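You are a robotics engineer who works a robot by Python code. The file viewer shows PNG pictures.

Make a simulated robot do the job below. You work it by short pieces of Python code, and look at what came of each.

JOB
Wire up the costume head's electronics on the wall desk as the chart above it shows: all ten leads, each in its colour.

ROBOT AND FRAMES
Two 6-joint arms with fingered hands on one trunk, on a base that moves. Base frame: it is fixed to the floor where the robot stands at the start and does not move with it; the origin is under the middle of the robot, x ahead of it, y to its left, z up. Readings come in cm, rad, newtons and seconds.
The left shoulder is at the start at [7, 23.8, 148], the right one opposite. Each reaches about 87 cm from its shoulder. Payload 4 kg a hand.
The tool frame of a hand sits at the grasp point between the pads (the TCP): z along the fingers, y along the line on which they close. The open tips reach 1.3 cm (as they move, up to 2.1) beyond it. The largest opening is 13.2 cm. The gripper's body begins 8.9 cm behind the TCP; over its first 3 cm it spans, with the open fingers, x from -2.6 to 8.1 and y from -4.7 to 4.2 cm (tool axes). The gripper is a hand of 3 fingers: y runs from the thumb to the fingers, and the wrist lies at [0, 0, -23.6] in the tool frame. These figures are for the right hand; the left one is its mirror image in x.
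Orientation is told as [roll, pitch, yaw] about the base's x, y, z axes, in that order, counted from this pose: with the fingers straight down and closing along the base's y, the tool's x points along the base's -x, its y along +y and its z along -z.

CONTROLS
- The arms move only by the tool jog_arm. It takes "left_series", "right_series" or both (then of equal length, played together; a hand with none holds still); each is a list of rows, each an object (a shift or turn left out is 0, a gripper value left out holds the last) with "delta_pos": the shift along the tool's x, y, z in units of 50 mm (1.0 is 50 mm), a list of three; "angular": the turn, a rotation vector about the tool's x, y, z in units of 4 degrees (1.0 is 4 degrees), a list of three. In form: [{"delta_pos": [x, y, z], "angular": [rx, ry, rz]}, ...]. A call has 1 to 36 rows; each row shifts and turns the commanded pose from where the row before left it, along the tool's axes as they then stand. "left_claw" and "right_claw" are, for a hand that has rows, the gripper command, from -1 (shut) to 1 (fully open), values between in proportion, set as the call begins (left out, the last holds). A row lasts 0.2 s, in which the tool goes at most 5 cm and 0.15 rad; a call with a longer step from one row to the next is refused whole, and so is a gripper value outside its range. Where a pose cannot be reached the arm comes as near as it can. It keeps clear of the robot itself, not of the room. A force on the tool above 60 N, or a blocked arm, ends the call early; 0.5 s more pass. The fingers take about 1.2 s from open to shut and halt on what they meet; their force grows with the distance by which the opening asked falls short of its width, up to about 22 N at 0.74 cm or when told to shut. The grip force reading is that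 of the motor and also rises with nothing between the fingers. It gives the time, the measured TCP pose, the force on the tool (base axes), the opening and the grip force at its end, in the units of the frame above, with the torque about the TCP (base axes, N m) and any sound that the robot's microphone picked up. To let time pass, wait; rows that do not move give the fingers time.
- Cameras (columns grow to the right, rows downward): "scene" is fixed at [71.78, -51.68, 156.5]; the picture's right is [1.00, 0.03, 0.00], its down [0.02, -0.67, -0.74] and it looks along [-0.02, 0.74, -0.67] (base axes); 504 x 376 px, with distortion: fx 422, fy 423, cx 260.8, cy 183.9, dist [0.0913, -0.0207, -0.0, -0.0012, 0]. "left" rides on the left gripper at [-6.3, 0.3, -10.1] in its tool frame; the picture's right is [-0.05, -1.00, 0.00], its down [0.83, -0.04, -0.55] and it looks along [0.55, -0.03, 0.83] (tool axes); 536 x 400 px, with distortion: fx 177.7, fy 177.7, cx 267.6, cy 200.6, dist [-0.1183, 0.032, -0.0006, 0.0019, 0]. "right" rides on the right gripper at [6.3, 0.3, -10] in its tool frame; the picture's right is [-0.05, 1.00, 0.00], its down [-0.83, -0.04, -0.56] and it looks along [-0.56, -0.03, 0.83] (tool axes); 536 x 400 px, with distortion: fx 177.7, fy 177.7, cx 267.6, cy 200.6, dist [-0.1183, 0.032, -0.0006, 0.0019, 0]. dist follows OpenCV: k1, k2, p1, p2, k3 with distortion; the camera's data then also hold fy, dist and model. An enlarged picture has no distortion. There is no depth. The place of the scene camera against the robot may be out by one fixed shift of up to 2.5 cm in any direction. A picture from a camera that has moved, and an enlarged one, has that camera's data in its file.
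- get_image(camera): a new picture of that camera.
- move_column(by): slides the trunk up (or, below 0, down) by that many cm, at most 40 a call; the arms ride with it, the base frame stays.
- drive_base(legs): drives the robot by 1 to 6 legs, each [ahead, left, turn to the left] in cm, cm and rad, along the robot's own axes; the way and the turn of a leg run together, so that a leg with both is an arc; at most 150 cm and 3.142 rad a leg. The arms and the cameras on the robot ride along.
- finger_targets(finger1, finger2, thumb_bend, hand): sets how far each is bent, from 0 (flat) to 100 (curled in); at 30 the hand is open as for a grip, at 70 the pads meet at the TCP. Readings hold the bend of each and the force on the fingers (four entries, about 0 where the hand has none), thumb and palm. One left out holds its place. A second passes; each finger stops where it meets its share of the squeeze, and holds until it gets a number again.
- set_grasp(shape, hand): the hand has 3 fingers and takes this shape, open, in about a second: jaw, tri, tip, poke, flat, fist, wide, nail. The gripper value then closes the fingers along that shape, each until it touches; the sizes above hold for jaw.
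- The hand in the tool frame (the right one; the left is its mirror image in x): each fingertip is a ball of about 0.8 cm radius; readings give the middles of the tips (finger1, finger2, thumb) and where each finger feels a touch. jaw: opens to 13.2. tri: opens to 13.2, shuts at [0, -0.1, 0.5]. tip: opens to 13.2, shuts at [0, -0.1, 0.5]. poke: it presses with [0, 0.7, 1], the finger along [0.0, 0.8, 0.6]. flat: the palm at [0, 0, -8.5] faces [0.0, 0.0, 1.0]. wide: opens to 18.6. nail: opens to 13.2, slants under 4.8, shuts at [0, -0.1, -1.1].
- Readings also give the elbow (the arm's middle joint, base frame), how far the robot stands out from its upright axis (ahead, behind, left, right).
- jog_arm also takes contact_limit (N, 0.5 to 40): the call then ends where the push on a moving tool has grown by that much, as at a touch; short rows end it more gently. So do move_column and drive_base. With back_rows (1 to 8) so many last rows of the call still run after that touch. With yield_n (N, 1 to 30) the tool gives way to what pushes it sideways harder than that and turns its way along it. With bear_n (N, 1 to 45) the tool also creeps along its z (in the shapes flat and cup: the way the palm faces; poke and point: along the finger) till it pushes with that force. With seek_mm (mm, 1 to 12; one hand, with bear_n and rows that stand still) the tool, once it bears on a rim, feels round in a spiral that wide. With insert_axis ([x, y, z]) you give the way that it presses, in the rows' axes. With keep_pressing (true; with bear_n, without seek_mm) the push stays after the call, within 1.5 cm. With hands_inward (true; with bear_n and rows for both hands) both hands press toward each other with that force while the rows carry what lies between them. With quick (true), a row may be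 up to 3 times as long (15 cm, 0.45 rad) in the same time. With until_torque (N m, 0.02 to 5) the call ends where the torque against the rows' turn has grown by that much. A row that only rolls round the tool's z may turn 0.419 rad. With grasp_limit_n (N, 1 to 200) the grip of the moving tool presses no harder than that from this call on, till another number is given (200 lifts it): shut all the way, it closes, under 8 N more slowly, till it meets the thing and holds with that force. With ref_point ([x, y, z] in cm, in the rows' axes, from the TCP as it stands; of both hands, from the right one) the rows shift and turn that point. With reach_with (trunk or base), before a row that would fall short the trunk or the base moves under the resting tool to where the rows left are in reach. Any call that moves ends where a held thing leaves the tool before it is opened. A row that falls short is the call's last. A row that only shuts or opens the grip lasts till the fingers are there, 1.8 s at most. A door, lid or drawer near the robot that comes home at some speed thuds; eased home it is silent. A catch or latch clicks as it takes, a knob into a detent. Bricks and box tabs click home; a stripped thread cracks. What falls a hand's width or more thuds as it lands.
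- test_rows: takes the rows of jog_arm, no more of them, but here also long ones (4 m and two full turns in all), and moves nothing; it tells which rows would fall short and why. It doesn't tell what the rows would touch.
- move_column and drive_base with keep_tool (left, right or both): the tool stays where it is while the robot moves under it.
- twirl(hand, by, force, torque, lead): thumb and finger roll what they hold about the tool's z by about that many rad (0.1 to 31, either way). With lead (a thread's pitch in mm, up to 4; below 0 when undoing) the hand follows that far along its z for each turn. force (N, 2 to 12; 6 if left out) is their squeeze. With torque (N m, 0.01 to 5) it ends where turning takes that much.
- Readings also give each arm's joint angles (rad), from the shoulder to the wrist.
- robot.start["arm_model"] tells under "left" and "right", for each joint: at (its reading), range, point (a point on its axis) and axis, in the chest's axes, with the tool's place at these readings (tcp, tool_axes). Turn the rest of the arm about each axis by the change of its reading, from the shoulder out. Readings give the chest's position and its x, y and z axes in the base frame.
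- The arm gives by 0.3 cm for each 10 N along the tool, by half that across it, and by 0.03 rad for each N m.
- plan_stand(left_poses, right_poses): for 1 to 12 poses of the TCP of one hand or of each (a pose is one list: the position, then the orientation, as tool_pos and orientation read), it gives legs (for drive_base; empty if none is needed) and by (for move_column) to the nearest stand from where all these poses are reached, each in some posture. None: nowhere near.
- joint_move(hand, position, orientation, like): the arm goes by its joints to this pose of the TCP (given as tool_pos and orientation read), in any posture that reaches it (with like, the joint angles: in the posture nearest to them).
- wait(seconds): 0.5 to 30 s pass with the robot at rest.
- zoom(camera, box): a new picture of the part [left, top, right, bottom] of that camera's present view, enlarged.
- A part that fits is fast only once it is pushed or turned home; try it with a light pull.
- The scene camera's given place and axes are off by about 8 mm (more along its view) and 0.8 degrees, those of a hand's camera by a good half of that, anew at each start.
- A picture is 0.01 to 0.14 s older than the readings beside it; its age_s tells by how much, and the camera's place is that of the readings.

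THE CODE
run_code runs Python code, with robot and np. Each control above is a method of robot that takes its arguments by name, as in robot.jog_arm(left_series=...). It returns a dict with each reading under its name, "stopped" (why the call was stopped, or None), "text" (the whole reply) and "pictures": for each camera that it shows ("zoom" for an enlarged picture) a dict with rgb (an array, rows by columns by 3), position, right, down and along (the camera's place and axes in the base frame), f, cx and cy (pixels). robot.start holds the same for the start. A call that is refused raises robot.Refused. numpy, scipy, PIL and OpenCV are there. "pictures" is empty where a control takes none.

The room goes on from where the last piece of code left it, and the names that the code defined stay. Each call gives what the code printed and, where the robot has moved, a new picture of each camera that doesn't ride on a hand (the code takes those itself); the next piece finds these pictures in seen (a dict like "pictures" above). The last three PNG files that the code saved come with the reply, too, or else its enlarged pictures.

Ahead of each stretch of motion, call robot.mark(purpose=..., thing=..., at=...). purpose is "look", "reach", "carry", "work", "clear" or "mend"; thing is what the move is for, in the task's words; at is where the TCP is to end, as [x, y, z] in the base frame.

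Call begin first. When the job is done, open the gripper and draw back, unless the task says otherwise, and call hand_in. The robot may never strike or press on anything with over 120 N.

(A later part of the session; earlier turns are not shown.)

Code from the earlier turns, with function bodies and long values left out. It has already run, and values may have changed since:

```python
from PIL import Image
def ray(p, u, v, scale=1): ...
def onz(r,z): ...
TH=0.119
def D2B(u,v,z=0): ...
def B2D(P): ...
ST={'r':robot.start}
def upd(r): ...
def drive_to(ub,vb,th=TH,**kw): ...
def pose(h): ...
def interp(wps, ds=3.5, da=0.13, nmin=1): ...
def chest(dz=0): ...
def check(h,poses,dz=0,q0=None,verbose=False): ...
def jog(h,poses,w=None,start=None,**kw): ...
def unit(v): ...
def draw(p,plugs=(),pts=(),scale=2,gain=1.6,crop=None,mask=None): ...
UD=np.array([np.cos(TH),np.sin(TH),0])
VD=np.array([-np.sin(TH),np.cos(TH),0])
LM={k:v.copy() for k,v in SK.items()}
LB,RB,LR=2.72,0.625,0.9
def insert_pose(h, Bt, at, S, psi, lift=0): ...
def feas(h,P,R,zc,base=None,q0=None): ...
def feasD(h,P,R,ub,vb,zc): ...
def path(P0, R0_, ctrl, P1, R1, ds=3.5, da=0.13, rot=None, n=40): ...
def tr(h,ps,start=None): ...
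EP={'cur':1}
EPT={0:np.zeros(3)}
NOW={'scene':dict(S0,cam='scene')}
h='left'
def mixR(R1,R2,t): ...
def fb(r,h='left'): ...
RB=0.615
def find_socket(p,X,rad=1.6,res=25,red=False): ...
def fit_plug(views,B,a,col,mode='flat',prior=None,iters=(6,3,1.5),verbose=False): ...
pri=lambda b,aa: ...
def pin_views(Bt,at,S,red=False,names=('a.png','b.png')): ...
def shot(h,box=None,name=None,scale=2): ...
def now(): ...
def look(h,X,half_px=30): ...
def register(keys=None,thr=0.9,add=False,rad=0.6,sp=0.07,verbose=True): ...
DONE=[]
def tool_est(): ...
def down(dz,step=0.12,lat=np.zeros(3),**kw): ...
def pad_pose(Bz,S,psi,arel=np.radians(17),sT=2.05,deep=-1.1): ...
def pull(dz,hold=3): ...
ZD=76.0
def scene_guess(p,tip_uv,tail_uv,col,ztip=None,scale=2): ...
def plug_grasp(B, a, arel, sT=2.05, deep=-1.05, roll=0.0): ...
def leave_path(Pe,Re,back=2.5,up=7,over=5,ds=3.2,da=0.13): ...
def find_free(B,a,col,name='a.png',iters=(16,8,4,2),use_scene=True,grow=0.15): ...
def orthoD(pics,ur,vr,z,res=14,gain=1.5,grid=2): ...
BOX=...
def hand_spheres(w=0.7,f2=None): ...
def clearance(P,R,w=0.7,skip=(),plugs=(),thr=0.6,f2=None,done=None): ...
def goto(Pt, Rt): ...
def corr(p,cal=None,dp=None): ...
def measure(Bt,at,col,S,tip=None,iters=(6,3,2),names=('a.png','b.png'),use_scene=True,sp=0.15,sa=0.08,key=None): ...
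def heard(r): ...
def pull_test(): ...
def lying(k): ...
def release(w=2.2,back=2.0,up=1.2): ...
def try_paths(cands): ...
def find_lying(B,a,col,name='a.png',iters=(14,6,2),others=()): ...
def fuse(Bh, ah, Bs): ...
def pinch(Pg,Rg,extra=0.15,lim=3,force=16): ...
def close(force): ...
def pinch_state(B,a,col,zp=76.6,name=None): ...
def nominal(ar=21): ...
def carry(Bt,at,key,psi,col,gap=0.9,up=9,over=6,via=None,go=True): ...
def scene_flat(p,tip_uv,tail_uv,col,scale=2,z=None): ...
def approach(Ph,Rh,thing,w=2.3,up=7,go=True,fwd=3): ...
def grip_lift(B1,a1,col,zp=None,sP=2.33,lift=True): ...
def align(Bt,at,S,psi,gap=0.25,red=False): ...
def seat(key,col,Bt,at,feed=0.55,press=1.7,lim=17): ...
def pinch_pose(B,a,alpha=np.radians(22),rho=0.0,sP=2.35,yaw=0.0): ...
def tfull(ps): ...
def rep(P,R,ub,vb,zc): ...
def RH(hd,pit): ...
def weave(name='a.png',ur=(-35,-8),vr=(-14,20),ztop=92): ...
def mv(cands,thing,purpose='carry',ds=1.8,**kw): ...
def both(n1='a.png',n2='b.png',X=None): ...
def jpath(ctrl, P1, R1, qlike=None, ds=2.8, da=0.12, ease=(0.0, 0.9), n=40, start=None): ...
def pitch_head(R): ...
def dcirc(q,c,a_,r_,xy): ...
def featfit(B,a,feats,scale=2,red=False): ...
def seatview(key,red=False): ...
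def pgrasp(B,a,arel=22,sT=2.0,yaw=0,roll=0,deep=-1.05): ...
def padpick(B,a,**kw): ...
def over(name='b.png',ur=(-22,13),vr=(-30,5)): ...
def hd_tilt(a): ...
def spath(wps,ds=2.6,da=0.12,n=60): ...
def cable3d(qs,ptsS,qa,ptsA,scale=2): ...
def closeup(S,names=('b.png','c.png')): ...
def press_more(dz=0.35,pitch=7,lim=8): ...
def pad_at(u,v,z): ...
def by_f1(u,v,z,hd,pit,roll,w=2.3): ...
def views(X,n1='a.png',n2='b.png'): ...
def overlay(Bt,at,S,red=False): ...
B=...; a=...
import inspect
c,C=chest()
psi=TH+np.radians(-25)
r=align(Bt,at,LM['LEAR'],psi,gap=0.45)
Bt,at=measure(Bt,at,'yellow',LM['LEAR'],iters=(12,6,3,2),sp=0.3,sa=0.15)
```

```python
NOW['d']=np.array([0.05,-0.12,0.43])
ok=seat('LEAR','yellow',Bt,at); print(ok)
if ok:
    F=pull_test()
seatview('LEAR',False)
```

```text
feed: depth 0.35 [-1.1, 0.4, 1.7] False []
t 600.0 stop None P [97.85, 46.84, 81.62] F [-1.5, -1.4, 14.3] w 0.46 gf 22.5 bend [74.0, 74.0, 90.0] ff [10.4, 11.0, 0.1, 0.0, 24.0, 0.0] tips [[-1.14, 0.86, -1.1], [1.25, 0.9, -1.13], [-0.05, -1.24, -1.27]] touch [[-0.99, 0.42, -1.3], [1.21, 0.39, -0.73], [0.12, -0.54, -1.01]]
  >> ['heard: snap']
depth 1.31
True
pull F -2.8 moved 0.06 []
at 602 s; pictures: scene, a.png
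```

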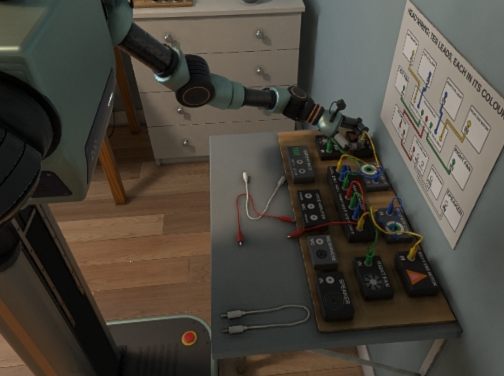

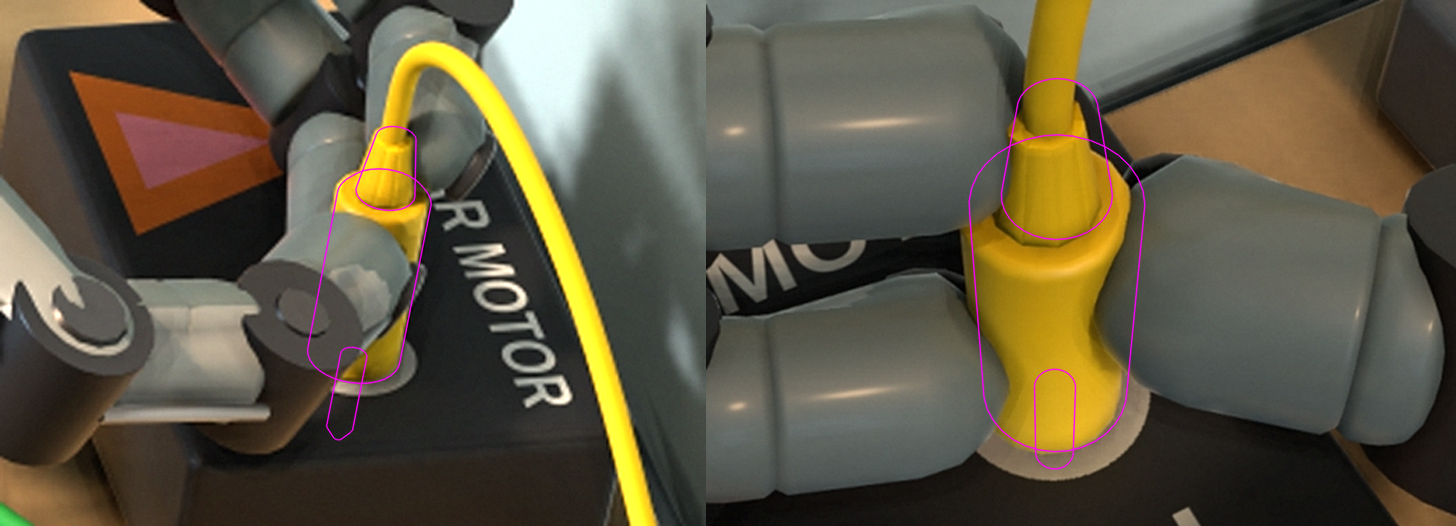

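```python
DONE.append('LEAR')
r=release(w=2.3,back=2.2,up=1.5)
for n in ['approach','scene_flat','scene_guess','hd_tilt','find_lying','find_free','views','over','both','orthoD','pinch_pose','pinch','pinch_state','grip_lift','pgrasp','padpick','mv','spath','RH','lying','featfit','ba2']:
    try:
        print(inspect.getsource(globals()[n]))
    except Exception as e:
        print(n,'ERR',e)
p=look('scene',[D2B(-34,-16,76),D2B(-34,18,76),D2B(6,18,82),D2B(6,-16,82)],6)
Image.fromarray(draw(corr(p),gain=2.0,scale=2)).save('a.png')
```

```text
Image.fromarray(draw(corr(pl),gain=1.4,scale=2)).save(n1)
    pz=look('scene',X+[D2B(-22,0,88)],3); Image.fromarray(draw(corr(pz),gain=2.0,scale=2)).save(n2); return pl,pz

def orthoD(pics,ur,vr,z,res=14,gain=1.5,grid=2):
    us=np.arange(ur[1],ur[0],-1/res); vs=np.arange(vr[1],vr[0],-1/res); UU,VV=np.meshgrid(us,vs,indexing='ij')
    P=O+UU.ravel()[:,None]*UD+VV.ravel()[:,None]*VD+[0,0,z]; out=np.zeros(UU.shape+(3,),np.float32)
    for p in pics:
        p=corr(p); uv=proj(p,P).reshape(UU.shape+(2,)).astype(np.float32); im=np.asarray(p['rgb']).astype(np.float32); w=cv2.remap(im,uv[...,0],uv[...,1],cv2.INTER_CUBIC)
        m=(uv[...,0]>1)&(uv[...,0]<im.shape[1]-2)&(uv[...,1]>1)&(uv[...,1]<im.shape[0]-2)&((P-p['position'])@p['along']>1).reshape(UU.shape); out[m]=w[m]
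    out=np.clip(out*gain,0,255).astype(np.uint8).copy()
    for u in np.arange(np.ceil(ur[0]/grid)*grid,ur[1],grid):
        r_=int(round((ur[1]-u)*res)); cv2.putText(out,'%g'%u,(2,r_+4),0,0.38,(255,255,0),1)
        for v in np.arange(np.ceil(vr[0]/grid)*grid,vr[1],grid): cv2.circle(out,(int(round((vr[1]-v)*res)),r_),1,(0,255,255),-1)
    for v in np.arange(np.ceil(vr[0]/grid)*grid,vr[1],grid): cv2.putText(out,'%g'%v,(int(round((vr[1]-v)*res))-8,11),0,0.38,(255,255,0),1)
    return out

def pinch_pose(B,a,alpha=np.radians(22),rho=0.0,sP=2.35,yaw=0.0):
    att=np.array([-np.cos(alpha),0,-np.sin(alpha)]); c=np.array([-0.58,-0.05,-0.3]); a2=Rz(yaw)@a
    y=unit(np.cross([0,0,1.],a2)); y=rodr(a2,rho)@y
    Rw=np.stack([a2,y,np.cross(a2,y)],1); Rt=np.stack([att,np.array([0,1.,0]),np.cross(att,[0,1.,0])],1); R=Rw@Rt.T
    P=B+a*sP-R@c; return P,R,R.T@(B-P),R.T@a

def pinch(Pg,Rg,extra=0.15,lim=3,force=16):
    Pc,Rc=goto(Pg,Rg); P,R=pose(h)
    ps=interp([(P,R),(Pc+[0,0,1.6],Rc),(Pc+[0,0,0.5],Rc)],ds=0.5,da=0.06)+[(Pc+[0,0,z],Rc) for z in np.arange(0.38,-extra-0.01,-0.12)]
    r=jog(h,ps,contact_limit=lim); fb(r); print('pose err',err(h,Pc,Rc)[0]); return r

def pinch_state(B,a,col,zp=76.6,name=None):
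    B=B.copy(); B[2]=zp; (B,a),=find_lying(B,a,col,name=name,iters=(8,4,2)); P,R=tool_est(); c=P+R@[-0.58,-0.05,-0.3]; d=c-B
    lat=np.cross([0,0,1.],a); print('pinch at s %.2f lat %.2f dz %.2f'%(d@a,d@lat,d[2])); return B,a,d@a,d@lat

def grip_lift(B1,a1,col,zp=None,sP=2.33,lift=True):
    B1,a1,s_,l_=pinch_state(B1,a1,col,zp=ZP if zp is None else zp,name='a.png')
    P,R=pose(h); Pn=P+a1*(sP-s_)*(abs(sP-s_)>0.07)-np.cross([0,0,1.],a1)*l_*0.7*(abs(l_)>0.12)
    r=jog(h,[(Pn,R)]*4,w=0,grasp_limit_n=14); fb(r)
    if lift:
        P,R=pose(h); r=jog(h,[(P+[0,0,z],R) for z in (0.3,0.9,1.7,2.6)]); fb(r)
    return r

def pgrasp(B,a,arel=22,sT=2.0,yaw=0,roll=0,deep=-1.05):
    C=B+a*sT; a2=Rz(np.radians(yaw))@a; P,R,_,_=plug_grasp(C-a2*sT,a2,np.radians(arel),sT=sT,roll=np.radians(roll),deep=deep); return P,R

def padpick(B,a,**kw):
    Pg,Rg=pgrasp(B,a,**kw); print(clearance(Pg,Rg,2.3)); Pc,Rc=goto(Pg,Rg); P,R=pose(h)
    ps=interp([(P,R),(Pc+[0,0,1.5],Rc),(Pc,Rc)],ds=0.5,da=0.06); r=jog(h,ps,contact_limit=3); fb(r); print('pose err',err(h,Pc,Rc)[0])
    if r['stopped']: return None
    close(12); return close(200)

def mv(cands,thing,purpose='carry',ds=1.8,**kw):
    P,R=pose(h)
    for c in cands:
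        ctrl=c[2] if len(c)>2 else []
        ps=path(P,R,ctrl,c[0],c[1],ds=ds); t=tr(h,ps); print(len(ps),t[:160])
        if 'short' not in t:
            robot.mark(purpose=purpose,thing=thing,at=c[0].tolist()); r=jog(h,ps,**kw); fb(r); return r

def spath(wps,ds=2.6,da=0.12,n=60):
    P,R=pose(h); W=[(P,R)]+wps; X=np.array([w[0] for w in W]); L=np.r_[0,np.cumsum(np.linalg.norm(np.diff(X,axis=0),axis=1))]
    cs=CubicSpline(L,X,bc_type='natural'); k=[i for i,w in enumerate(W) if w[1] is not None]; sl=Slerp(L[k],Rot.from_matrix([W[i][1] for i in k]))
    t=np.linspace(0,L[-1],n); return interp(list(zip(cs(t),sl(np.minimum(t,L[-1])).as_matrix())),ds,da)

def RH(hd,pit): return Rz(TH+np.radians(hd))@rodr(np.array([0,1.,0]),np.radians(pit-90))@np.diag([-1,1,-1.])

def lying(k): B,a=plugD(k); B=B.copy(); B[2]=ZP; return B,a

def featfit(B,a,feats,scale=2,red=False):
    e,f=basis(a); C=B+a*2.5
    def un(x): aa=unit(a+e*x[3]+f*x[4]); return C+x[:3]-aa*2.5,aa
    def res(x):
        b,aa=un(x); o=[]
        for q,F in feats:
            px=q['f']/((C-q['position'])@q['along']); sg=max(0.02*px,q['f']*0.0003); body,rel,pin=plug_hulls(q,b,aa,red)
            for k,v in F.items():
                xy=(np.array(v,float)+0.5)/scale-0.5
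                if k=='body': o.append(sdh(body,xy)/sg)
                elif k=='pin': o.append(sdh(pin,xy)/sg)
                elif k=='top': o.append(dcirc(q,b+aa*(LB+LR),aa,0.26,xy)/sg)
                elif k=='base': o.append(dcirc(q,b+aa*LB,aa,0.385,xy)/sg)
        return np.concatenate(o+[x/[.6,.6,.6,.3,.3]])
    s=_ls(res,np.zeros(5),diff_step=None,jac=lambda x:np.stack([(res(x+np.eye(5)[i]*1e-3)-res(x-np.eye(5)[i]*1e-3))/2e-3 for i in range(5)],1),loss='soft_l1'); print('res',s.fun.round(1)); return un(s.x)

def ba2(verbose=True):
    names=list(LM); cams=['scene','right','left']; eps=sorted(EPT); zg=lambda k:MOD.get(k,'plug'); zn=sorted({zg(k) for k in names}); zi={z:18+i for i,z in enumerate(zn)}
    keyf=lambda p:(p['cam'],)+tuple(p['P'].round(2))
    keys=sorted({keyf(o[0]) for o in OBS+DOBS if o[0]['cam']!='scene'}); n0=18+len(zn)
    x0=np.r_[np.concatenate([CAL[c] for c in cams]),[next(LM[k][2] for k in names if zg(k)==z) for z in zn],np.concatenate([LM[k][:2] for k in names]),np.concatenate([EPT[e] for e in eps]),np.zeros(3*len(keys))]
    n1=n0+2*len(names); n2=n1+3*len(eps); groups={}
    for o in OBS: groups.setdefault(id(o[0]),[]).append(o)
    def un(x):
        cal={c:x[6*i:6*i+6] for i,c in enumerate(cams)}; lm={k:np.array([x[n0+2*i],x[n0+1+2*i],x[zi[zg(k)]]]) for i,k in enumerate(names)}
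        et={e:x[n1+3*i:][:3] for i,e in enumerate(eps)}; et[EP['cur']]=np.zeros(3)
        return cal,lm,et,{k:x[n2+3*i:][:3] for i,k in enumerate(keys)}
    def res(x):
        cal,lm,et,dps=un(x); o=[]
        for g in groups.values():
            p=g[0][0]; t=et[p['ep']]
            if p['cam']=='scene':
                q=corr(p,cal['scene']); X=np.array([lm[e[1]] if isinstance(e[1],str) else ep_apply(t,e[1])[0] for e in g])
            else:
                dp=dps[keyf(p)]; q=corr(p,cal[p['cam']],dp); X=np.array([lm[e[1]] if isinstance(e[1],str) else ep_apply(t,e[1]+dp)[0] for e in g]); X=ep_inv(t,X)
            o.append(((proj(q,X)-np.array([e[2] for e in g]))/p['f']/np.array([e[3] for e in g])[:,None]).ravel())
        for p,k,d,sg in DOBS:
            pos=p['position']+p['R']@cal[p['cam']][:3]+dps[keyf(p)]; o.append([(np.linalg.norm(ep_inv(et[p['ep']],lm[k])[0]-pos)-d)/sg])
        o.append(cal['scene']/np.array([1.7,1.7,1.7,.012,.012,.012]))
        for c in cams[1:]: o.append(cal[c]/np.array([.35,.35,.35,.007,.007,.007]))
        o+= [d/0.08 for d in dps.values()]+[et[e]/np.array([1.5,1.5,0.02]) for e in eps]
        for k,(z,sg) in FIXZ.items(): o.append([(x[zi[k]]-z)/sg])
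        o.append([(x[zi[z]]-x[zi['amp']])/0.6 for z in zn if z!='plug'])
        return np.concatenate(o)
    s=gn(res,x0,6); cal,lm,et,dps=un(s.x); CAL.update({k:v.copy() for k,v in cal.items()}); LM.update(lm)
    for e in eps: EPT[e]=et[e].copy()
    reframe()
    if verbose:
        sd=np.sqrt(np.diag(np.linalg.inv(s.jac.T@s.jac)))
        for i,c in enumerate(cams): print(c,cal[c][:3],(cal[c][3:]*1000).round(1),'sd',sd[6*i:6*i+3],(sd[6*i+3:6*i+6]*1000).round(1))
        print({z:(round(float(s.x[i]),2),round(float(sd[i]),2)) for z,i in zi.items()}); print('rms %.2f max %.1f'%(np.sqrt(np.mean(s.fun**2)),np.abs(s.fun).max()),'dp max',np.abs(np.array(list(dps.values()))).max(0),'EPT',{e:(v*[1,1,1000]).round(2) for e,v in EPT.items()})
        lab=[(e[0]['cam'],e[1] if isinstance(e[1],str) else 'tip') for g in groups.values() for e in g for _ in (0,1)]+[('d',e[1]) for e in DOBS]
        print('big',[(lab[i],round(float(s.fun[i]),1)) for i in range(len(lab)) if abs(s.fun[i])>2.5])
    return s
at 605 s; pictures: scene, a.png
```

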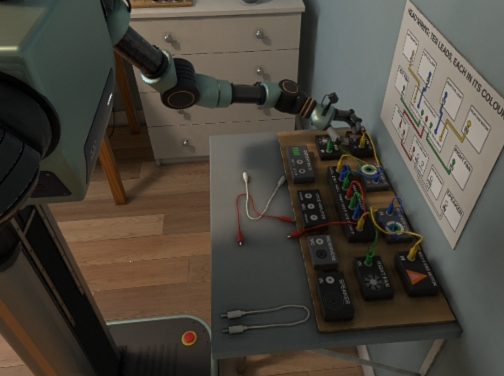

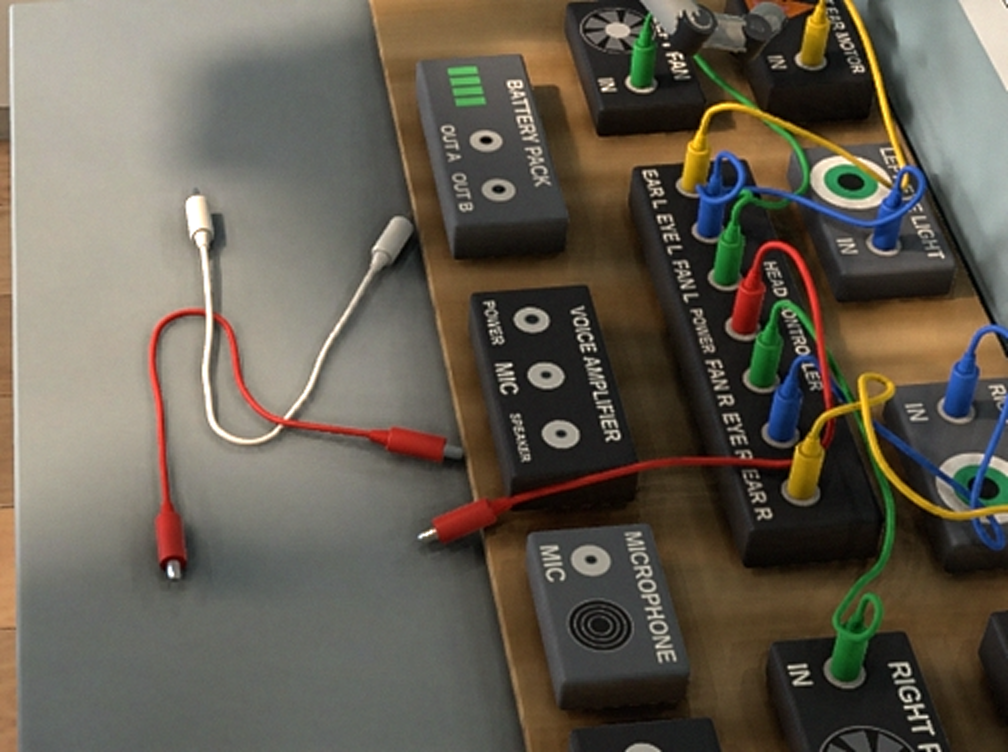

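```python
pR=look('scene',[D2B(-21,-14,76),D2B(-21,-1,76),D2B(-11,-1,79),D2B(-11,-14,79)],3)
Image.fromarray(draw(corr(pR),gain=2.0,scale=2)).save('a.png')
pR2=look('scene',[D2B(-6,-16,78),D2B(-6,4,78),D2B(8,4,88),D2B(8,-16,84)],3)
Image.fromarray(draw(corr(pR2),gain=2.0,scale=2)).save('b.png')
```

```text
at 605 s; pictures: a.png, b.png
```

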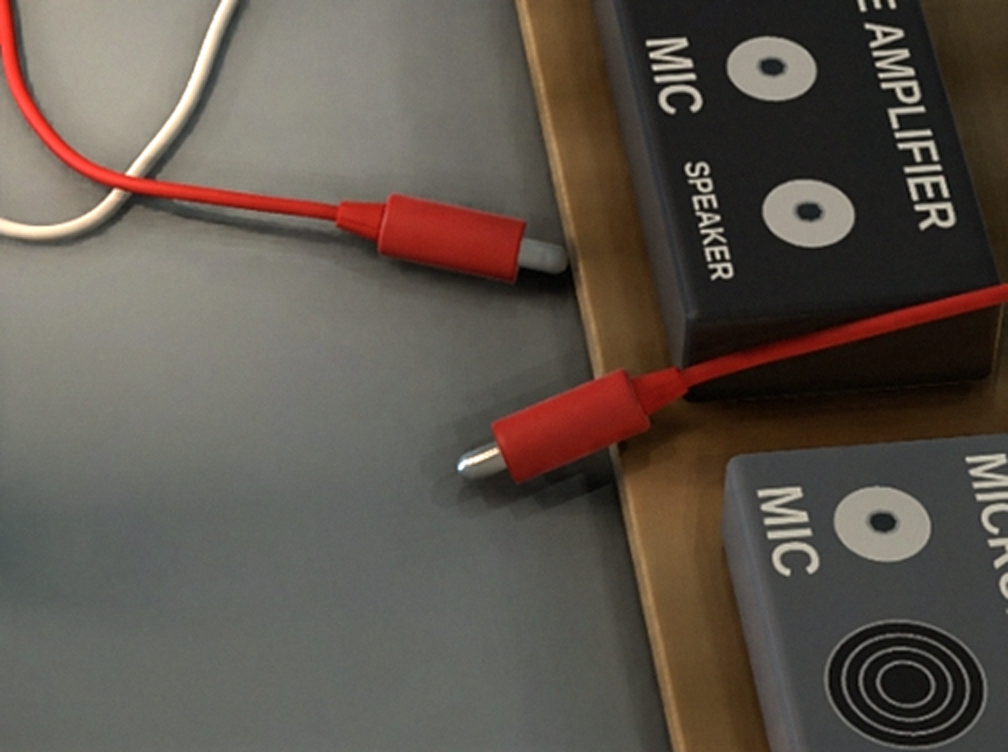

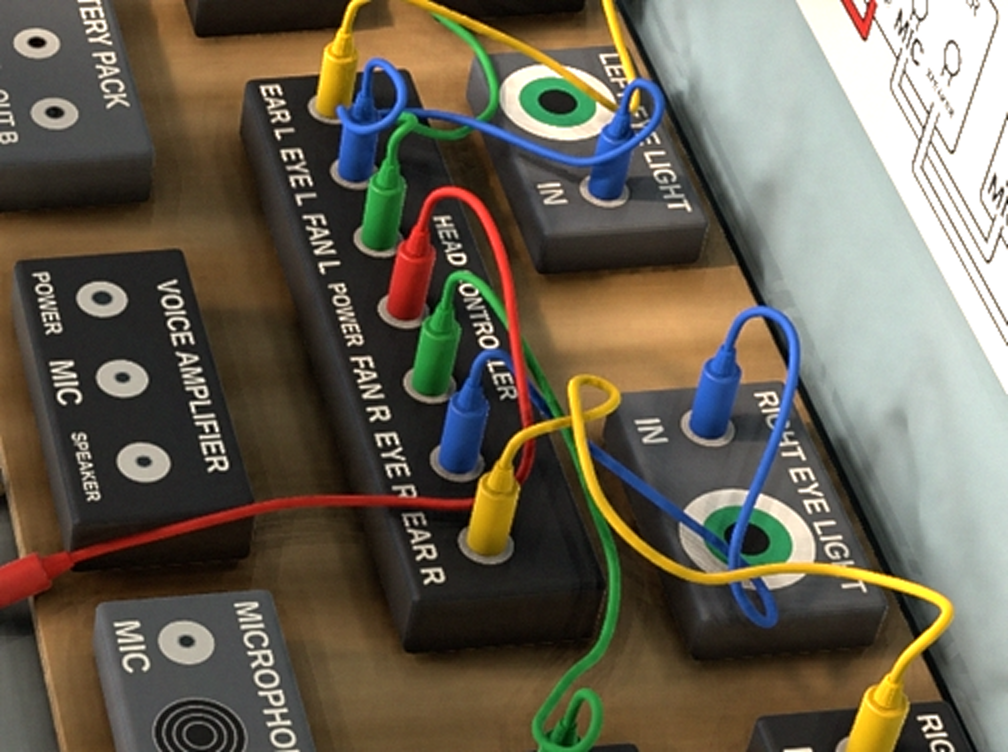

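```python
g=scene_guess(pR,(460,466),(686,380),'red',ztip=ZD+0.2)
for B,a in g: print(B2D(B),hd_tilt(a))
B,a=g[0]
q=corr(pR)
B0,a0=B.copy(),a.copy()
B,a,e=fit_plug([(q,None)],B,a,'red',mode='free',iters=(10,5,2),prior=lambda b,aa:np.r_[((b-aa*0.9)[2]-(ZD+0.25))/0.05,(aa-a0)/0.4])
print(B2D(B),hd_tilt(a),e)
rR1=(B,a)
Bf,af=scene_flat(pR,(568,261),(337,213),'red')
Image.fromarray(draw(q,[(B,a,True),(Bf,af,True)],gain=2,scale=2)).save('a.png')
print(BOX)
print(LB,LR,RB)
```

```text
[-15.96  -8.44  76.58] (1.5, 23.6)
[-15.92  -8.27  76.38] (12.0, 11.0)
[-15.99  -8.51  76.56] (6.0, 21.1) 0.14296827939666815
scene [-15.04  -3.55  76.6 ] heading 158.4 len 4.61 (4.57) e 0.14
{'bat': (-12.5, -6.8, 8.8, 22.7, 79.6), 'amp': (-12.5, -6.8, -7.9, 3.8, 79.6), 'MIC': (-12.3, -7.1, -19.2, -11.2, 79.2), 'SPK': (-12.5, -6.8, -31.6, -22, 79.6), 'ctl': (-2.6, 3.2, -12.5, 12.5, 79.85), 'LFAN': (-3.3, 2.4, 17.8, 27.2, 79.2), 'RFAN': (-3.3, 2.4, -27.2, -17.8, 79.2), 'LEYE': (6, 11.7, 3.9, 13, 79.25), 'REYE': (6, 11.7, -13, -3.9, 79.25), 'LEAR': (6.3, 12.2, 18, 28, 80), 'REAR': (6.3, 12.2, -28, -18, 80), 'board': (-13.9, 13.9, -33.3, 33.3, 76.6), 'desk': (-35.5, 14, -37, 37, 75.95), 'wall': (14.2, 30, -80, 80, 200)}
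2.72 0.9 0.615
at 605 s; pictures: a.png
```

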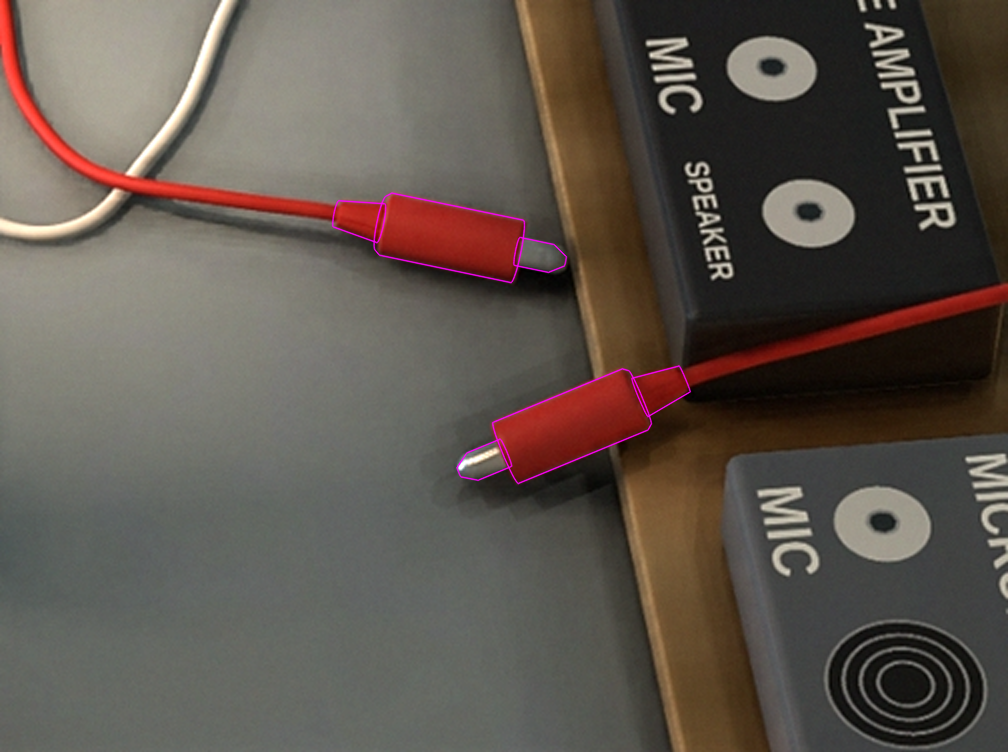

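```python
q=corr(pR)
for nm,uv,z in [('amp top corner',(686,316),79.6),('amp top edge',(640,150),79.6),('amp bottom corner',(688,399),76.8),('amp bottom front',(640,250),76.8),('mic top corner',(728,458),79.2),('mic top edge',(775,660),79.2),('board',(598,370),76.8),('board',(625,490),76.8)]:
    print(nm,B2D(onz(ray(q,*uv,2),z)))
BOX['board']=(-13.9,13.9,-33.3,33.3,76.85)
B,a=rR1
res=[]
for al in (18,22,28):
  for yaw in (0,4,8,12):
    for rho in (-10,-5,0,5,10):
        Pg,Rg,_,_=pinch_pose(B,a,alpha=np.radians(al),rho=np.radians(rho),yaw=np.radians(yaw),sP=2.3)
        c=clearance(Pg,Rg,2.3,thr=2); c2=clearance(Pg,Rg,0.7,thr=2)
        m={k:min(c.get(k,9),c2.get(k,9)) for k in set(c)|set(c2)}
        res.append((min(m.values()),al,yaw,rho,m))
res.sort(key=lambda x:-x[0])
for x in res[:12]: print(x)
print('pad')
res=[]
for al in (18,22,28):
  for yaw in (0,4,8,12):
    for rho in (-10,-5,0,5,10):
      for deep in (-1.05,-0.8,-0.6):
        Pg,Rg=pgrasp(B,a,arel=al,sT=1.95,yaw=yaw,roll=rho,deep=deep)
        c=clearance(Pg,Rg,2.3,thr=2); c2=clearance(Pg,Rg,0.7,thr=2)
        m={k:min(c.get(k,9),c2.get(k,9)) for k in set(c)|set(c2)}
        res.append((min(m.values()),al,yaw,rho,deep,m))
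res.sort(key=lambda x:-x[0])
for x in res[:8]: print(x)
for x in [x for x in res if x[4]==-0.8][:4]: print(x)
```

```text
amp top corner [-12.71  -8.15  79.6 ]
amp top edge [-12.87  -3.92  79.6 ]
amp bottom corner [-12.43  -7.77  76.8 ]
amp bottom front [-12.71  -3.95  76.8 ]
mic top corner [-12.46 -11.25  79.2 ]
mic top edge [-12.45 -15.85  79.2 ]
board [-14.    -6.89  76.8 ]
board [-13.97  -9.84  76.8 ]
(0.26, 18, 8, -5, {'board': 0.4, 'desk': 1.16, 'MIC': 0.38, 'amp': 0.26})
(0.23, 18, 4, 5, {'board': 0.36, 'desk': 1.24, 'MIC': 0.37, 'amp': 0.23})
(0.23, 18, 8, -10, {'board': 0.23, 'desk': 0.99, 'MIC': 0.55, 'amp': 0.23})
(0.23, 18, 12, -10, {'board': 0.23, 'desk': 0.99, 'MIC': 0.28, 'amp': 0.33})
(0.22, 18, 8, 0, {'board': 0.5, 'desk': 1.29, 'MIC': 0.22, 'amp': 0.29})
(0.21, 22, 8, -5, {'board': 0.36, 'desk': 1.26, 'MIC': 0.29, 'amp': 0.21})
(0.2, 18, 4, 0, {'board': 0.51, 'desk': 1.29, 'MIC': 0.51, 'amp': 0.2})
(0.19, 22, 12, -10, {'board': 0.19, 'desk': 1.09, 'MIC': 0.2, 'amp': 0.28})
(0.18, 18, 4, 10, {'board': 0.18, 'desk': 1.08, 'MIC': 0.22, 'amp': 0.25})
(0.18, 22, 8, -10, {'board': 0.19, 'desk': 1.09, 'MIC': 0.46, 'amp': 0.18})
(0.17, 18, 0, 10, {'board': 0.18, 'desk': 1.08, 'MIC': 0.52, 'amp': 0.17})
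(0.17, 18, 4, -5, {'board': 0.4, 'desk': 1.16, 'MIC': 0.66, 'amp': 0.17})
pad
(0.0, 18, 8, -5, -0.6, {'board': 0.0, 'desk': 0.77, 'MIC': 0.12, 'amp': -0.0})
(-0.03, 18, 8, 0, -0.6, {'board': 0.11, 'desk': 0.9, 'MIC': -0.03, 'amp': 0.03})
(-0.05, 18, 4, 5, -0.6, {'board': -0.05, 'desk': 0.84, 'MIC': 0.11, 'amp': -0.03})
(-0.06, 18, 4, 0, -0.6, {'board': 0.11, 'desk': 0.9, 'MIC': 0.25, 'amp': -0.06})
(-0.06, 22, 4, 5, -0.6, {'board': -0.05, 'desk': 0.85, 'MIC': -0.01, 'amp': -0.06})
(-0.07, 22, 8, -5, -0.6, {'board': -0.07, 'desk': 0.83, 'MIC': 0.04, 'amp': -0.04})
(-0.09, 18, 4, 0, -0.8, {'board': -0.09, 'desk': 0.7, 'MIC': 0.24, 'amp': -0.08})
(-0.09, 18, 8, 0, -0.8, {'board': -0.09, 'desk': 0.7, 'MIC': -0.04, 'amp': 0.02})
(-0.09, 18, 4, 0, -0.8, {'board': -0.09, 'desk': 0.7, 'MIC': 0.24, 'amp': -0.08})
(-0.09, 18, 8, 0, -0.8, {'board': -0.09, 'desk': 0.7, 'MIC': -0.04, 'amp': 0.02})
(-0.14, 22, 4, 0, -0.8, {'board': -0.14, 'desk': 0.76, 'MIC': 0.18, 'amp': -0.1})
(-0.14, 22, 8, 0, -0.8, {'board': -0.14, 'desk': 0.76, 'MIC': -0.1, 'amp': 0.0})
at 605 s; pictures: none, as the robot has not moved
```

```python
am=robot.start['arm_model']['left']
print([ (j['range']) for j in am['joints']] if 'joints' in am else am)
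pW=look('scene',[D2B(-31,-9,76),D2B(-31,17,76),D2B(-12,17,78),D2B(-12,-9,78)],3)
Image.fromarray(draw(corr(pW),gain=2.0,scale=2)).save('a.png')
B,a=rR1
Pg,Rg,Btg,atg=pinch_pose(B,a,alpha=np.radians(20),rho=np.radians(-5),yaw=np.radians(8),sP=2.25)
Bn=np.array([1.6,0.0,0.6]); an=unit(np.array([-0.9,0,-0.42]))
for vb in (-24,-28,-32,-36):
  for zc in (128.6,132.6,136):
    o=[]
    s=feasD(h,Pg,Rg,-61.3,vb,zc); o.append(('pick',round(s[1],1),np.round(s[0],2).tolist()))
    for k,ps_ in (('OUTA',0),('OUTA',20),('OUTB',22),('AMPP',-22),('AMPM',-10),('MIC',0)):
        Pi,Ri=insert_pose(h,Bn,an,LM[k],TH+np.radians(ps_)); s=feasD(h,Pi,Ri,-61.3,vb,zc); o.append((k,ps_,round(s[1],1),round(s[0][1],2),round(s[0][4],2),round(s[0][5],2)))
    print(vb,zc,o)
print(ST['r']['left_joint angles'])
```

```text
{'at': [-0.02932, 0.83374, 0.0, 2.0916, 0.89151, -1.88408, 1.96838], 'range': [[-1.15192, 2.96706], [-0.40143, 2.56563], [0.0, 0.0], [0.03491, 2.51327], [-2.86234, 2.86234], [-2.00713, 2.00713], [-3.00197, 3.00197]], 'point': [[6.74, 16.67, 0.07], [6.74, 23.65, 0.07], [6.56, 30.78, -6.38], [9.13, 47.4, -21.52], [19.42, 45.61, -20.18], [38.22, 37.7, -13.53], [38.23, 37.7, -19.03]], 'axis': [[0.0, -1.0, -0.0008], [0.9996, 0.0, -0.0276], [0.0, 0.0, 0.0], [-0.0204, -0.6715, -0.7407], [-0.8763, 0.3687, -0.3101], [-0.3873, -0.922, -0.0017], [-0.0025, -0.0008, 1.0]], 'slides': [False, False, False, False, False, False, False], 'tcp': [38.28, 37.71, -37.16], 'tool_axes': [[-1.0, 0.0001, -0.0025], [0.0001, 1.0, 0.0008], [0.0025, 0.0008, -1.0]]}
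-24 128.6 [('pick', np.float64(0.0), [0.15, -0.18, 0.0, 1.6, -0.11, -1.71, 1.79]), ('OUTA', 0, np.float64(0.0), np.float64(0.53), np.float64(0.23), np.float64(-0.2)), ('OUTA', 20, np.float64(0.0), np.float64(0.29), np.float64(-0.58), np.float64(-0.48)), ('OUTB', 22, np.float64(0.0), np.float64(0.13), np.float64(-0.69), np.float64(-0.52)), ('AMPP', -22, np.float64(0.0), np.float64(0.34), np.float64(1.13), np.float64(-0.43)), ('AMPM', -10, np.float64(0.0), np.float64(0.07), np.float64(0.48), np.float64(-0.37)), ('MIC', 0, np.float64(0.5), np.float64(-0.4), np.float64(-0.08), np.float64(-0.23))]
-24 132.6 [('pick', np.float64(0.0), [0.14, -0.17, 0.0, 1.48, -0.09, -1.59, 1.8]), ('OUTA', 0, np.float64(0.0), np.float64(0.45), np.float64(0.63), np.float64(-0.1)), ('OUTA', 20, np.float64(0.0), np.float64(0.25), np.float64(-0.75), np.float64(-0.38)), ('OUTB', 22, np.float64(0.0), np.float64(0.11), np.float64(-0.87), np.float64(-0.43)), ('AMPP', -22, np.float64(0.0), np.float64(0.29), np.float64(1.35), np.float64(-0.4)), ('AMPM', -10, np.float64(0.0), np.float64(0.06), np.float64(0.68), np.float64(-0.27)), ('MIC', 0, np.float64(0.0), np.float64(-0.37), np.float64(-0.4), np.float64(-0.13))]
-24 136 [('pick', np.float64(0.0), [0.16, -0.15, 0.0, 1.36, -0.07, -1.48, 1.81]), ('OUTA', 0, np.float64(0.0), np.float64(0.4), np.float64(1.75), np.float64(-0.08)), ('OUTA', 20, np.float64(0.0), np.float64(0.22), np.float64(-1.0), np.float64(-0.31)), ('OUTB', 22, np.float64(0.0), np.float64(0.1), np.float64(-1.1), np.float64(-0.36)), ('AMPP', -22, np.float64(0.0), np.float64(0.26), np.float64(1.57), np.float64(-0.4)), ('AMPM', -10, np.float64(0.0), np.float64(0.05), np.float64(1.03), np.float64(-0.2)), ('MIC', 0, np.float64(0.0), np.float64(-0.32), np.float64(-1.31), np.float64(-0.06))]
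-28 128.6 [('pick', np.float64(0.0), [0.15, -0.07, 0.0, 1.62, 0.01, -1.73, 1.79]), ('OUTA', 0, np.float64(0.0), np.float64(0.63), np.float64(0.43), np.float64(-0.13)), ('OUTA', 20, np.float64(0.0), np.float64(0.42), np.float64(-0.53), np.float64(-0.46)), ('OUTB', 22, np.float64(0.0), np.float64(0.27), np.float64(-0.62), np.float64(-0.51)), ('AMPP', -22, np.float64(0.0), np.float64(0.46), np.float64(1.34), np.float64(-0.4)), ('AMPM', -10, np.float64(0.0), np.float64(0.21), np.float64(0.57), np.float64(-0.34)), ('MIC', 0, np.float64(0.0), np.float64(-0.3), np.float64(-0.1), np.float64(-0.28))]
-28 132.6 [('pick', np.float64(0.0), [0.14, -0.06, 0.0, 1.5, 0.02, -1.6, 1.79]), ('OUTA', 0, np.float64(0.0), np.float64(0.54), np.float64(1.37), np.float64(-0.08)), ('OUTA', 20, np.float64(0.0), np.float64(0.36), np.float64(-0.71), np.float64(-0.35)), ('OUTB', 22, np.float64(0.0), np.float64(0.23), np.float64(-0.79), np.float64(-0.41)), ('AMPP', -22, np.float64(0.0), np.float64(0.39), np.float64(1.56), np.float64(-0.4)), ('AMPM', -10, np.float64(0.0), np.float64(0.18), np.float64(0.82), np.float64(-0.25)), ('MIC', 0, np.float64(0.0), np.float64(-0.26), np.float64(-0.21), np.float64(-0.16))]
-28 136 [('pick', np.float64(0.0), [0.15, -0.06, 0.0, 1.38, 0.02, -1.49, 1.79]), ('OUTA', 0, np.float64(0.0), np.float64(0.47), np.float64(2.25), np.float64(-0.12)), ('OUTA', 20, np.float64(0.0), np.float64(0.31), np.float64(-0.97), np.float64(-0.27)), ('OUTB', 22, np.float64(0.0), np.float64(0.2), np.float64(-1.03), np.float64(-0.34)), ('AMPP', -22, np.float64(0.0), np.float64(0.35), np.float64(1.75), np.float64(-0.42)), ('AMPM', -10, np.float64(0.0), np.float64(0.16), np.float64(1.22), np.float64(-0.2)), ('MIC', 0, np.float64(0.0), np.float64(-0.23), np.float64(-0.62), np.float64(-0.07))]
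-32 128.6 [('pick', np.float64(0.0), [0.15, 0.05, 0.0, 1.62, 0.13, -1.73, 1.8]), ('OUTA', 0, np.float64(0.0), np.float64(0.71), np.float64(1.12), np.float64(-0.07)), ('OUTA', 20, np.float64(0.0), np.float64(0.53), np.float64(-0.5), np.float64(-0.41)), ('OUTB', 22, np.float64(0.0), np.float64(0.39), np.float64(-0.57), np.float64(-0.49)), ('AMPP', -22, np.float64(0.0), np.float64(0.56), np.float64(1.6), np.float64(-0.38)), ('AMPM', -10, np.float64(0.0), np.float64(0.35), np.float64(0.7), np.float64(-0.29)), ('MIC', 0, np.float64(0.0), np.float64(-0.17), np.float64(-0.05), np.float64(-0.31))]
-32 132.6 [('pick', np.float64(0.0), [0.14, 0.05, 0.0, 1.5, 0.12, -1.6, 1.78]), ('OUTA', 0, np.float64(0.0), np.float64(0.61), np.float64(2.14), np.float64(-0.12)), ('OUTA', 20, np.float64(0.0), np.float64(0.45), np.float64(-0.69), np.float64(-0.31)), ('OUTB', 22, np.float64(0.0), np.float64(0.34), np.float64(-0.74), np.float64(-0.39)), ('AMPP', -22, np.float64(0.0), np.float64(0.48), np.float64(1.77), np.float64(-0.42)), ('AMPM', -10, np.float64(0.0), np.float64(0.3), np.float64(1.03), np.float64(-0.23)), ('MIC', 0, np.float64(0.0), np.float64(-0.14), np.float64(-0.1), np.float64(-0.19))]
-32 136 [('pick', np.float64(0.0), [0.15, 0.04, 0.0, 1.38, 0.12, -1.49, 1.77]), ('OUTA', 0, np.float64(0.0), np.float64(0.54), np.float64(2.46), np.float64(-0.2)), ('OUTA', 20, np.float64(0.0), np.float64(0.4), np.float64(2.14), np.float64(0.23)), ('OUTB', 22, np.float64(0.0), np.float64(0.3), np.float64(-0.99), np.float64(-0.31)), ('AMPP', -22, np.float64(0.0), np.float64(0.43), np.float64(1.92), np.float64(-0.46)), ('AMPM', -10, np.float64(0.0), np.float64(0.26), np.float64(1.46), np.float64(-0.2)), ('MIC', 0, np.float64(0.0), np.float64(-0.12), np.float64(-0.25), np.float64(-0.09))]
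-36 128.6 [('pick', np.float64(0.0), [0.15, 0.17, 0.0, 1.6, 0.25, -1.71, 1.8]), ('OUTA', 0, np.float64(0.0), np.float64(0.78), np.float64(2.2), np.float64(-0.11)), ('OUTA', 20, np.float64(0.0), np.float64(0.62), np.float64(-0.49), np.float64(-0.35)), ('OUTB', 22, np.float64(0.0), np.float64(0.51), np.float64(-0.53), np.float64(-0.45)), ('AMPP', -22, np.float64(0.0), np.float64(0.65), np.float64(1.86), np.float64(-0.4)), ('AMPM', -10, np.float64(0.0), np.float64(0.47), np.float64(0.9), np.float64(-0.24)), ('MIC', 0, np.float64(0.0), np.float64(-0.02), np.float64(-0.01), np.float64(-0.32))]
-36 132.6 [('pick', np.float64(0.0), [0.14, 0.15, 0.0, 1.48, 0.23, -1.59, 1.77]), ('OUTA', 0, np.float64(0.0), np.float64(0.67), np.float64(2.43), np.float64(-0.2)), ('OUTA', 20, np.float64(0.0), np.float64(0.54), np.float64(-0.7), np.float64(-0.25)), ('OUTB', 22, np.float64(0.0), np.float64(0.43), np.float64(-0.71), np.float64(-0.34)), ('AMPP', -22, np.float64(0.0), np.float64(0.56), np.float64(1.97), np.float64(-0.46)), ('AMPM', -10, np.float64(0.0), np.float64(0.4), np.float64(1.32), np.float64(-0.21)), ('MIC', 0, np.float64(0.0), np.float64(-0.02), np.float64(-0.01), np.float64(-0.2))]
-36 136 [('pick', np.float64(0.0), [0.15, 0.14, 0.0, 1.36, 0.21, -1.49, 1.75]), ('OUTA', 0, np.float64(0.0), np.float64(0.6), np.float64(2.54), np.float64(-0.29)), ('OUTA', 20, np.float64(0.0), np.float64(0.48), np.float64(2.03), np.float64(0.17)), ('OUTB', 22, np.float64(0.0), np.float64(0.38), np.float64(2.15), np.float64(0.27)), ('AMPP', -22, np.float64(0.0), np.float64(0.5), np.float64(2.06), np.float64(-0.52)), ('AMPM', -10, np.float64(0.0), np.float64(0.35), np.float64(1.74), np.float64(-0.22)), ('MIC', 0, np.float64(0.0), np.float64(-0.02), np.float64(-0.03), np.float64(-0.09))]
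[0.365, 0.435, 0.0, 0.897, 1.702, -0.681, -0.04]
at 605 s; pictures: a.png
```

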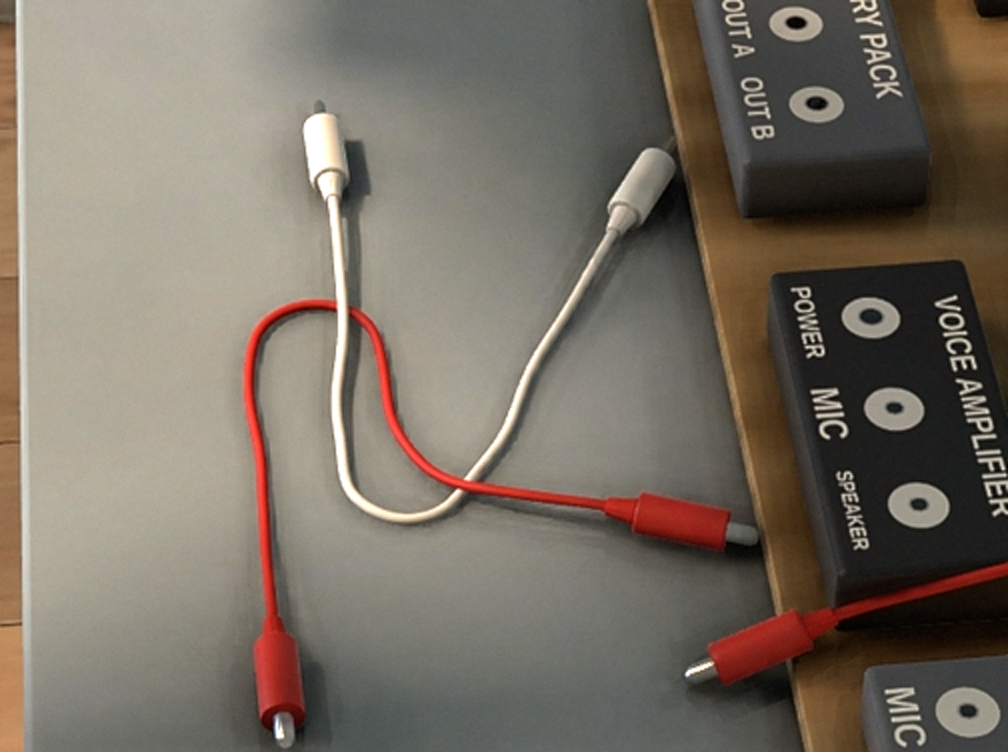

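```python
B,a=rR1
Pg,Rg,Btg,atg=pinch_pose(B,a,alpha=np.radians(20),rho=np.radians(-5),yaw=np.radians(8),sP=2.25)
x,y,hd=ST['r']['robot x, y, heading']; ub,vb=B2D(np.array([x,y,0]))[:2]; print(ub,vb,hd-TH)
dv=-31-vb
Ph=Pg-VD*dv+[0,0,9]
P,R=pose(h); f=unit(R[:,2]*[1,1,0])
ps=path(P,R,[P-f*3+[0,0,9],P-UD*12-VD*4+[0,0,12],Ph+[0,0,7]+UD*2],Ph,Rg,ds=3.4,rot=[(0.15,mixR(R,Rg,0.08)),(0.8,mixR(R,Rg,0.85))])
print(len(ps),tr(h,ps),check(h,ps),[(i,clearance(p,r_,2.3,thr=1.5)) for i,(p,r_) in enumerate(ps) if clearance(p,r_,2.3,thr=1.5)])
print([B2D(p).round(1).tolist() for p,_ in ps])
```

```text
-61.33347334513187 -15.926470329882882 -0.004114986934248541
12 every row is in reach (np.float64(0.0), np.float64(0.005), np.float64(0.37), array([ 0.2 ,  0.05,  0.  ,  1.84,  0.14, -2.  ,  1.84])) []
[[6.3, 20.8, 86.2], [4.6, 20.4, 88.6], [2.8, 19.6, 90.2], [0.8, 18.5, 91.4], [-1.3, 17.1, 92.2], [-3.5, 15.5, 92.6], [-5.6, 13.8, 92.7], [-7.7, 12.1, 92.4], [-9.6, 10.4, 91.7], [-11.3, 8.9, 90.7], [-13.1, 7.4, 88.8], [-14.5, 6.7, 86.1]]
at 605 s; pictures: scene
```

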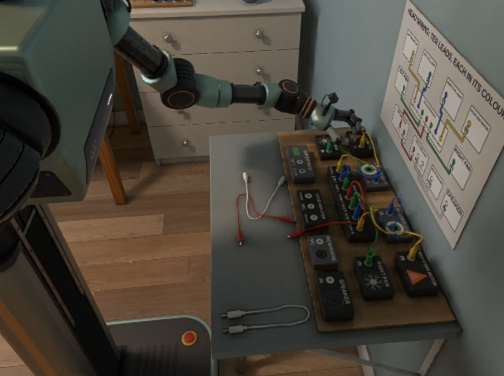

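```python
robot.mark(purpose='reach',thing='red POWER lead, loose plug',at=Pg.tolist())
r=jog(h,ps); fb(r)
r=drive_to(-61.3,-31); fb(r)
x,y,hd=ST['r']['robot x, y, heading']; print(B2D(np.array([x,y,0]))[:2],hd-TH)
EPT[EP['cur']]=np.zeros(3); EP['cur']+=1
register(add=True,rad=0.9,sp=0.5)
Pc,Rc=goto(Pg+[0,0,3.2],Rg); P,R=pose(h)
r=jog(h,interp([(P,R),(Pc,Rc)],ds=2,da=0.1)); fb(r)
register(add=True,rad=0.7,sp=0.3)
B,a=find_free(*rR1,'red')
views([B-a*2-VD*4,B+a*5+VD*4],'b.png','c.png')
```

```text
t 608.7 stop None P [75.45, 30.72, 85.99] F [0.7, 0.2, -0.1] w 2.36 gf 0.0 bend [69.0, 68.0, 53.0] ff [0.0, 0.1, 0.0, 0.1, 0.0, 0.1] tips [[-1.2, 1.85, -1.09], [1.22, 2.06, -1.03], [-0.04, -2.18, -1.25]] touch None
t 610.7 stop None P [77.45, 16.06, 86.01] F [1.1, 0.1, 0.9] w 2.36 gf 0.1 bend [69.0, 68.0, 53.0] ff [0.0, 0.1, 0.0, 0.0, 0.0, 0.0] tips [[-1.2, 1.85, -1.09], [1.22, 2.06, -1.03], [-0.04, -2.18, -1.25]] touch None
[-60.89 -31.18] -0.001114986934248538
reg {'AMPP': [0.12, 0.07], 'AMPM': [0.13, 0.08], 'AMPS': [0.13, 0.09], 'MIC': [0.13, 0.12], 'SPK': [0.14, 0.16]} dp [-0.13 -0.09  0.05]
t 611.7 stop None P [77.34, 15.99, 80.3] F [0.5, -0.1, 0.6] w 2.36 gf 0.0 bend [69.0, 68.0, 53.0] ff [0.1, 0.0, 0.0, 0.1, 0.0, 0.0] tips [[-1.2, 1.85, -1.09], [1.22, 2.06, -1.03], [-0.04, -2.18, -1.25]] touch None
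reg {'AMPP': [0.11, -0.03], 'AMPM': [0.11, 0.02], 'AMPS': [0.11, 0.03], 'MIC': [0.12, 0.11], 'SPK': [0.12, 0.24]} dp [-0.11 -0.04  0.09]
plug [-16.03  -8.69  76.76] heading 4.7 tilt 22.7 tip z 76.39 e 0.23
at 612 s; pictures: scene, a.png, b.png, c.png
```

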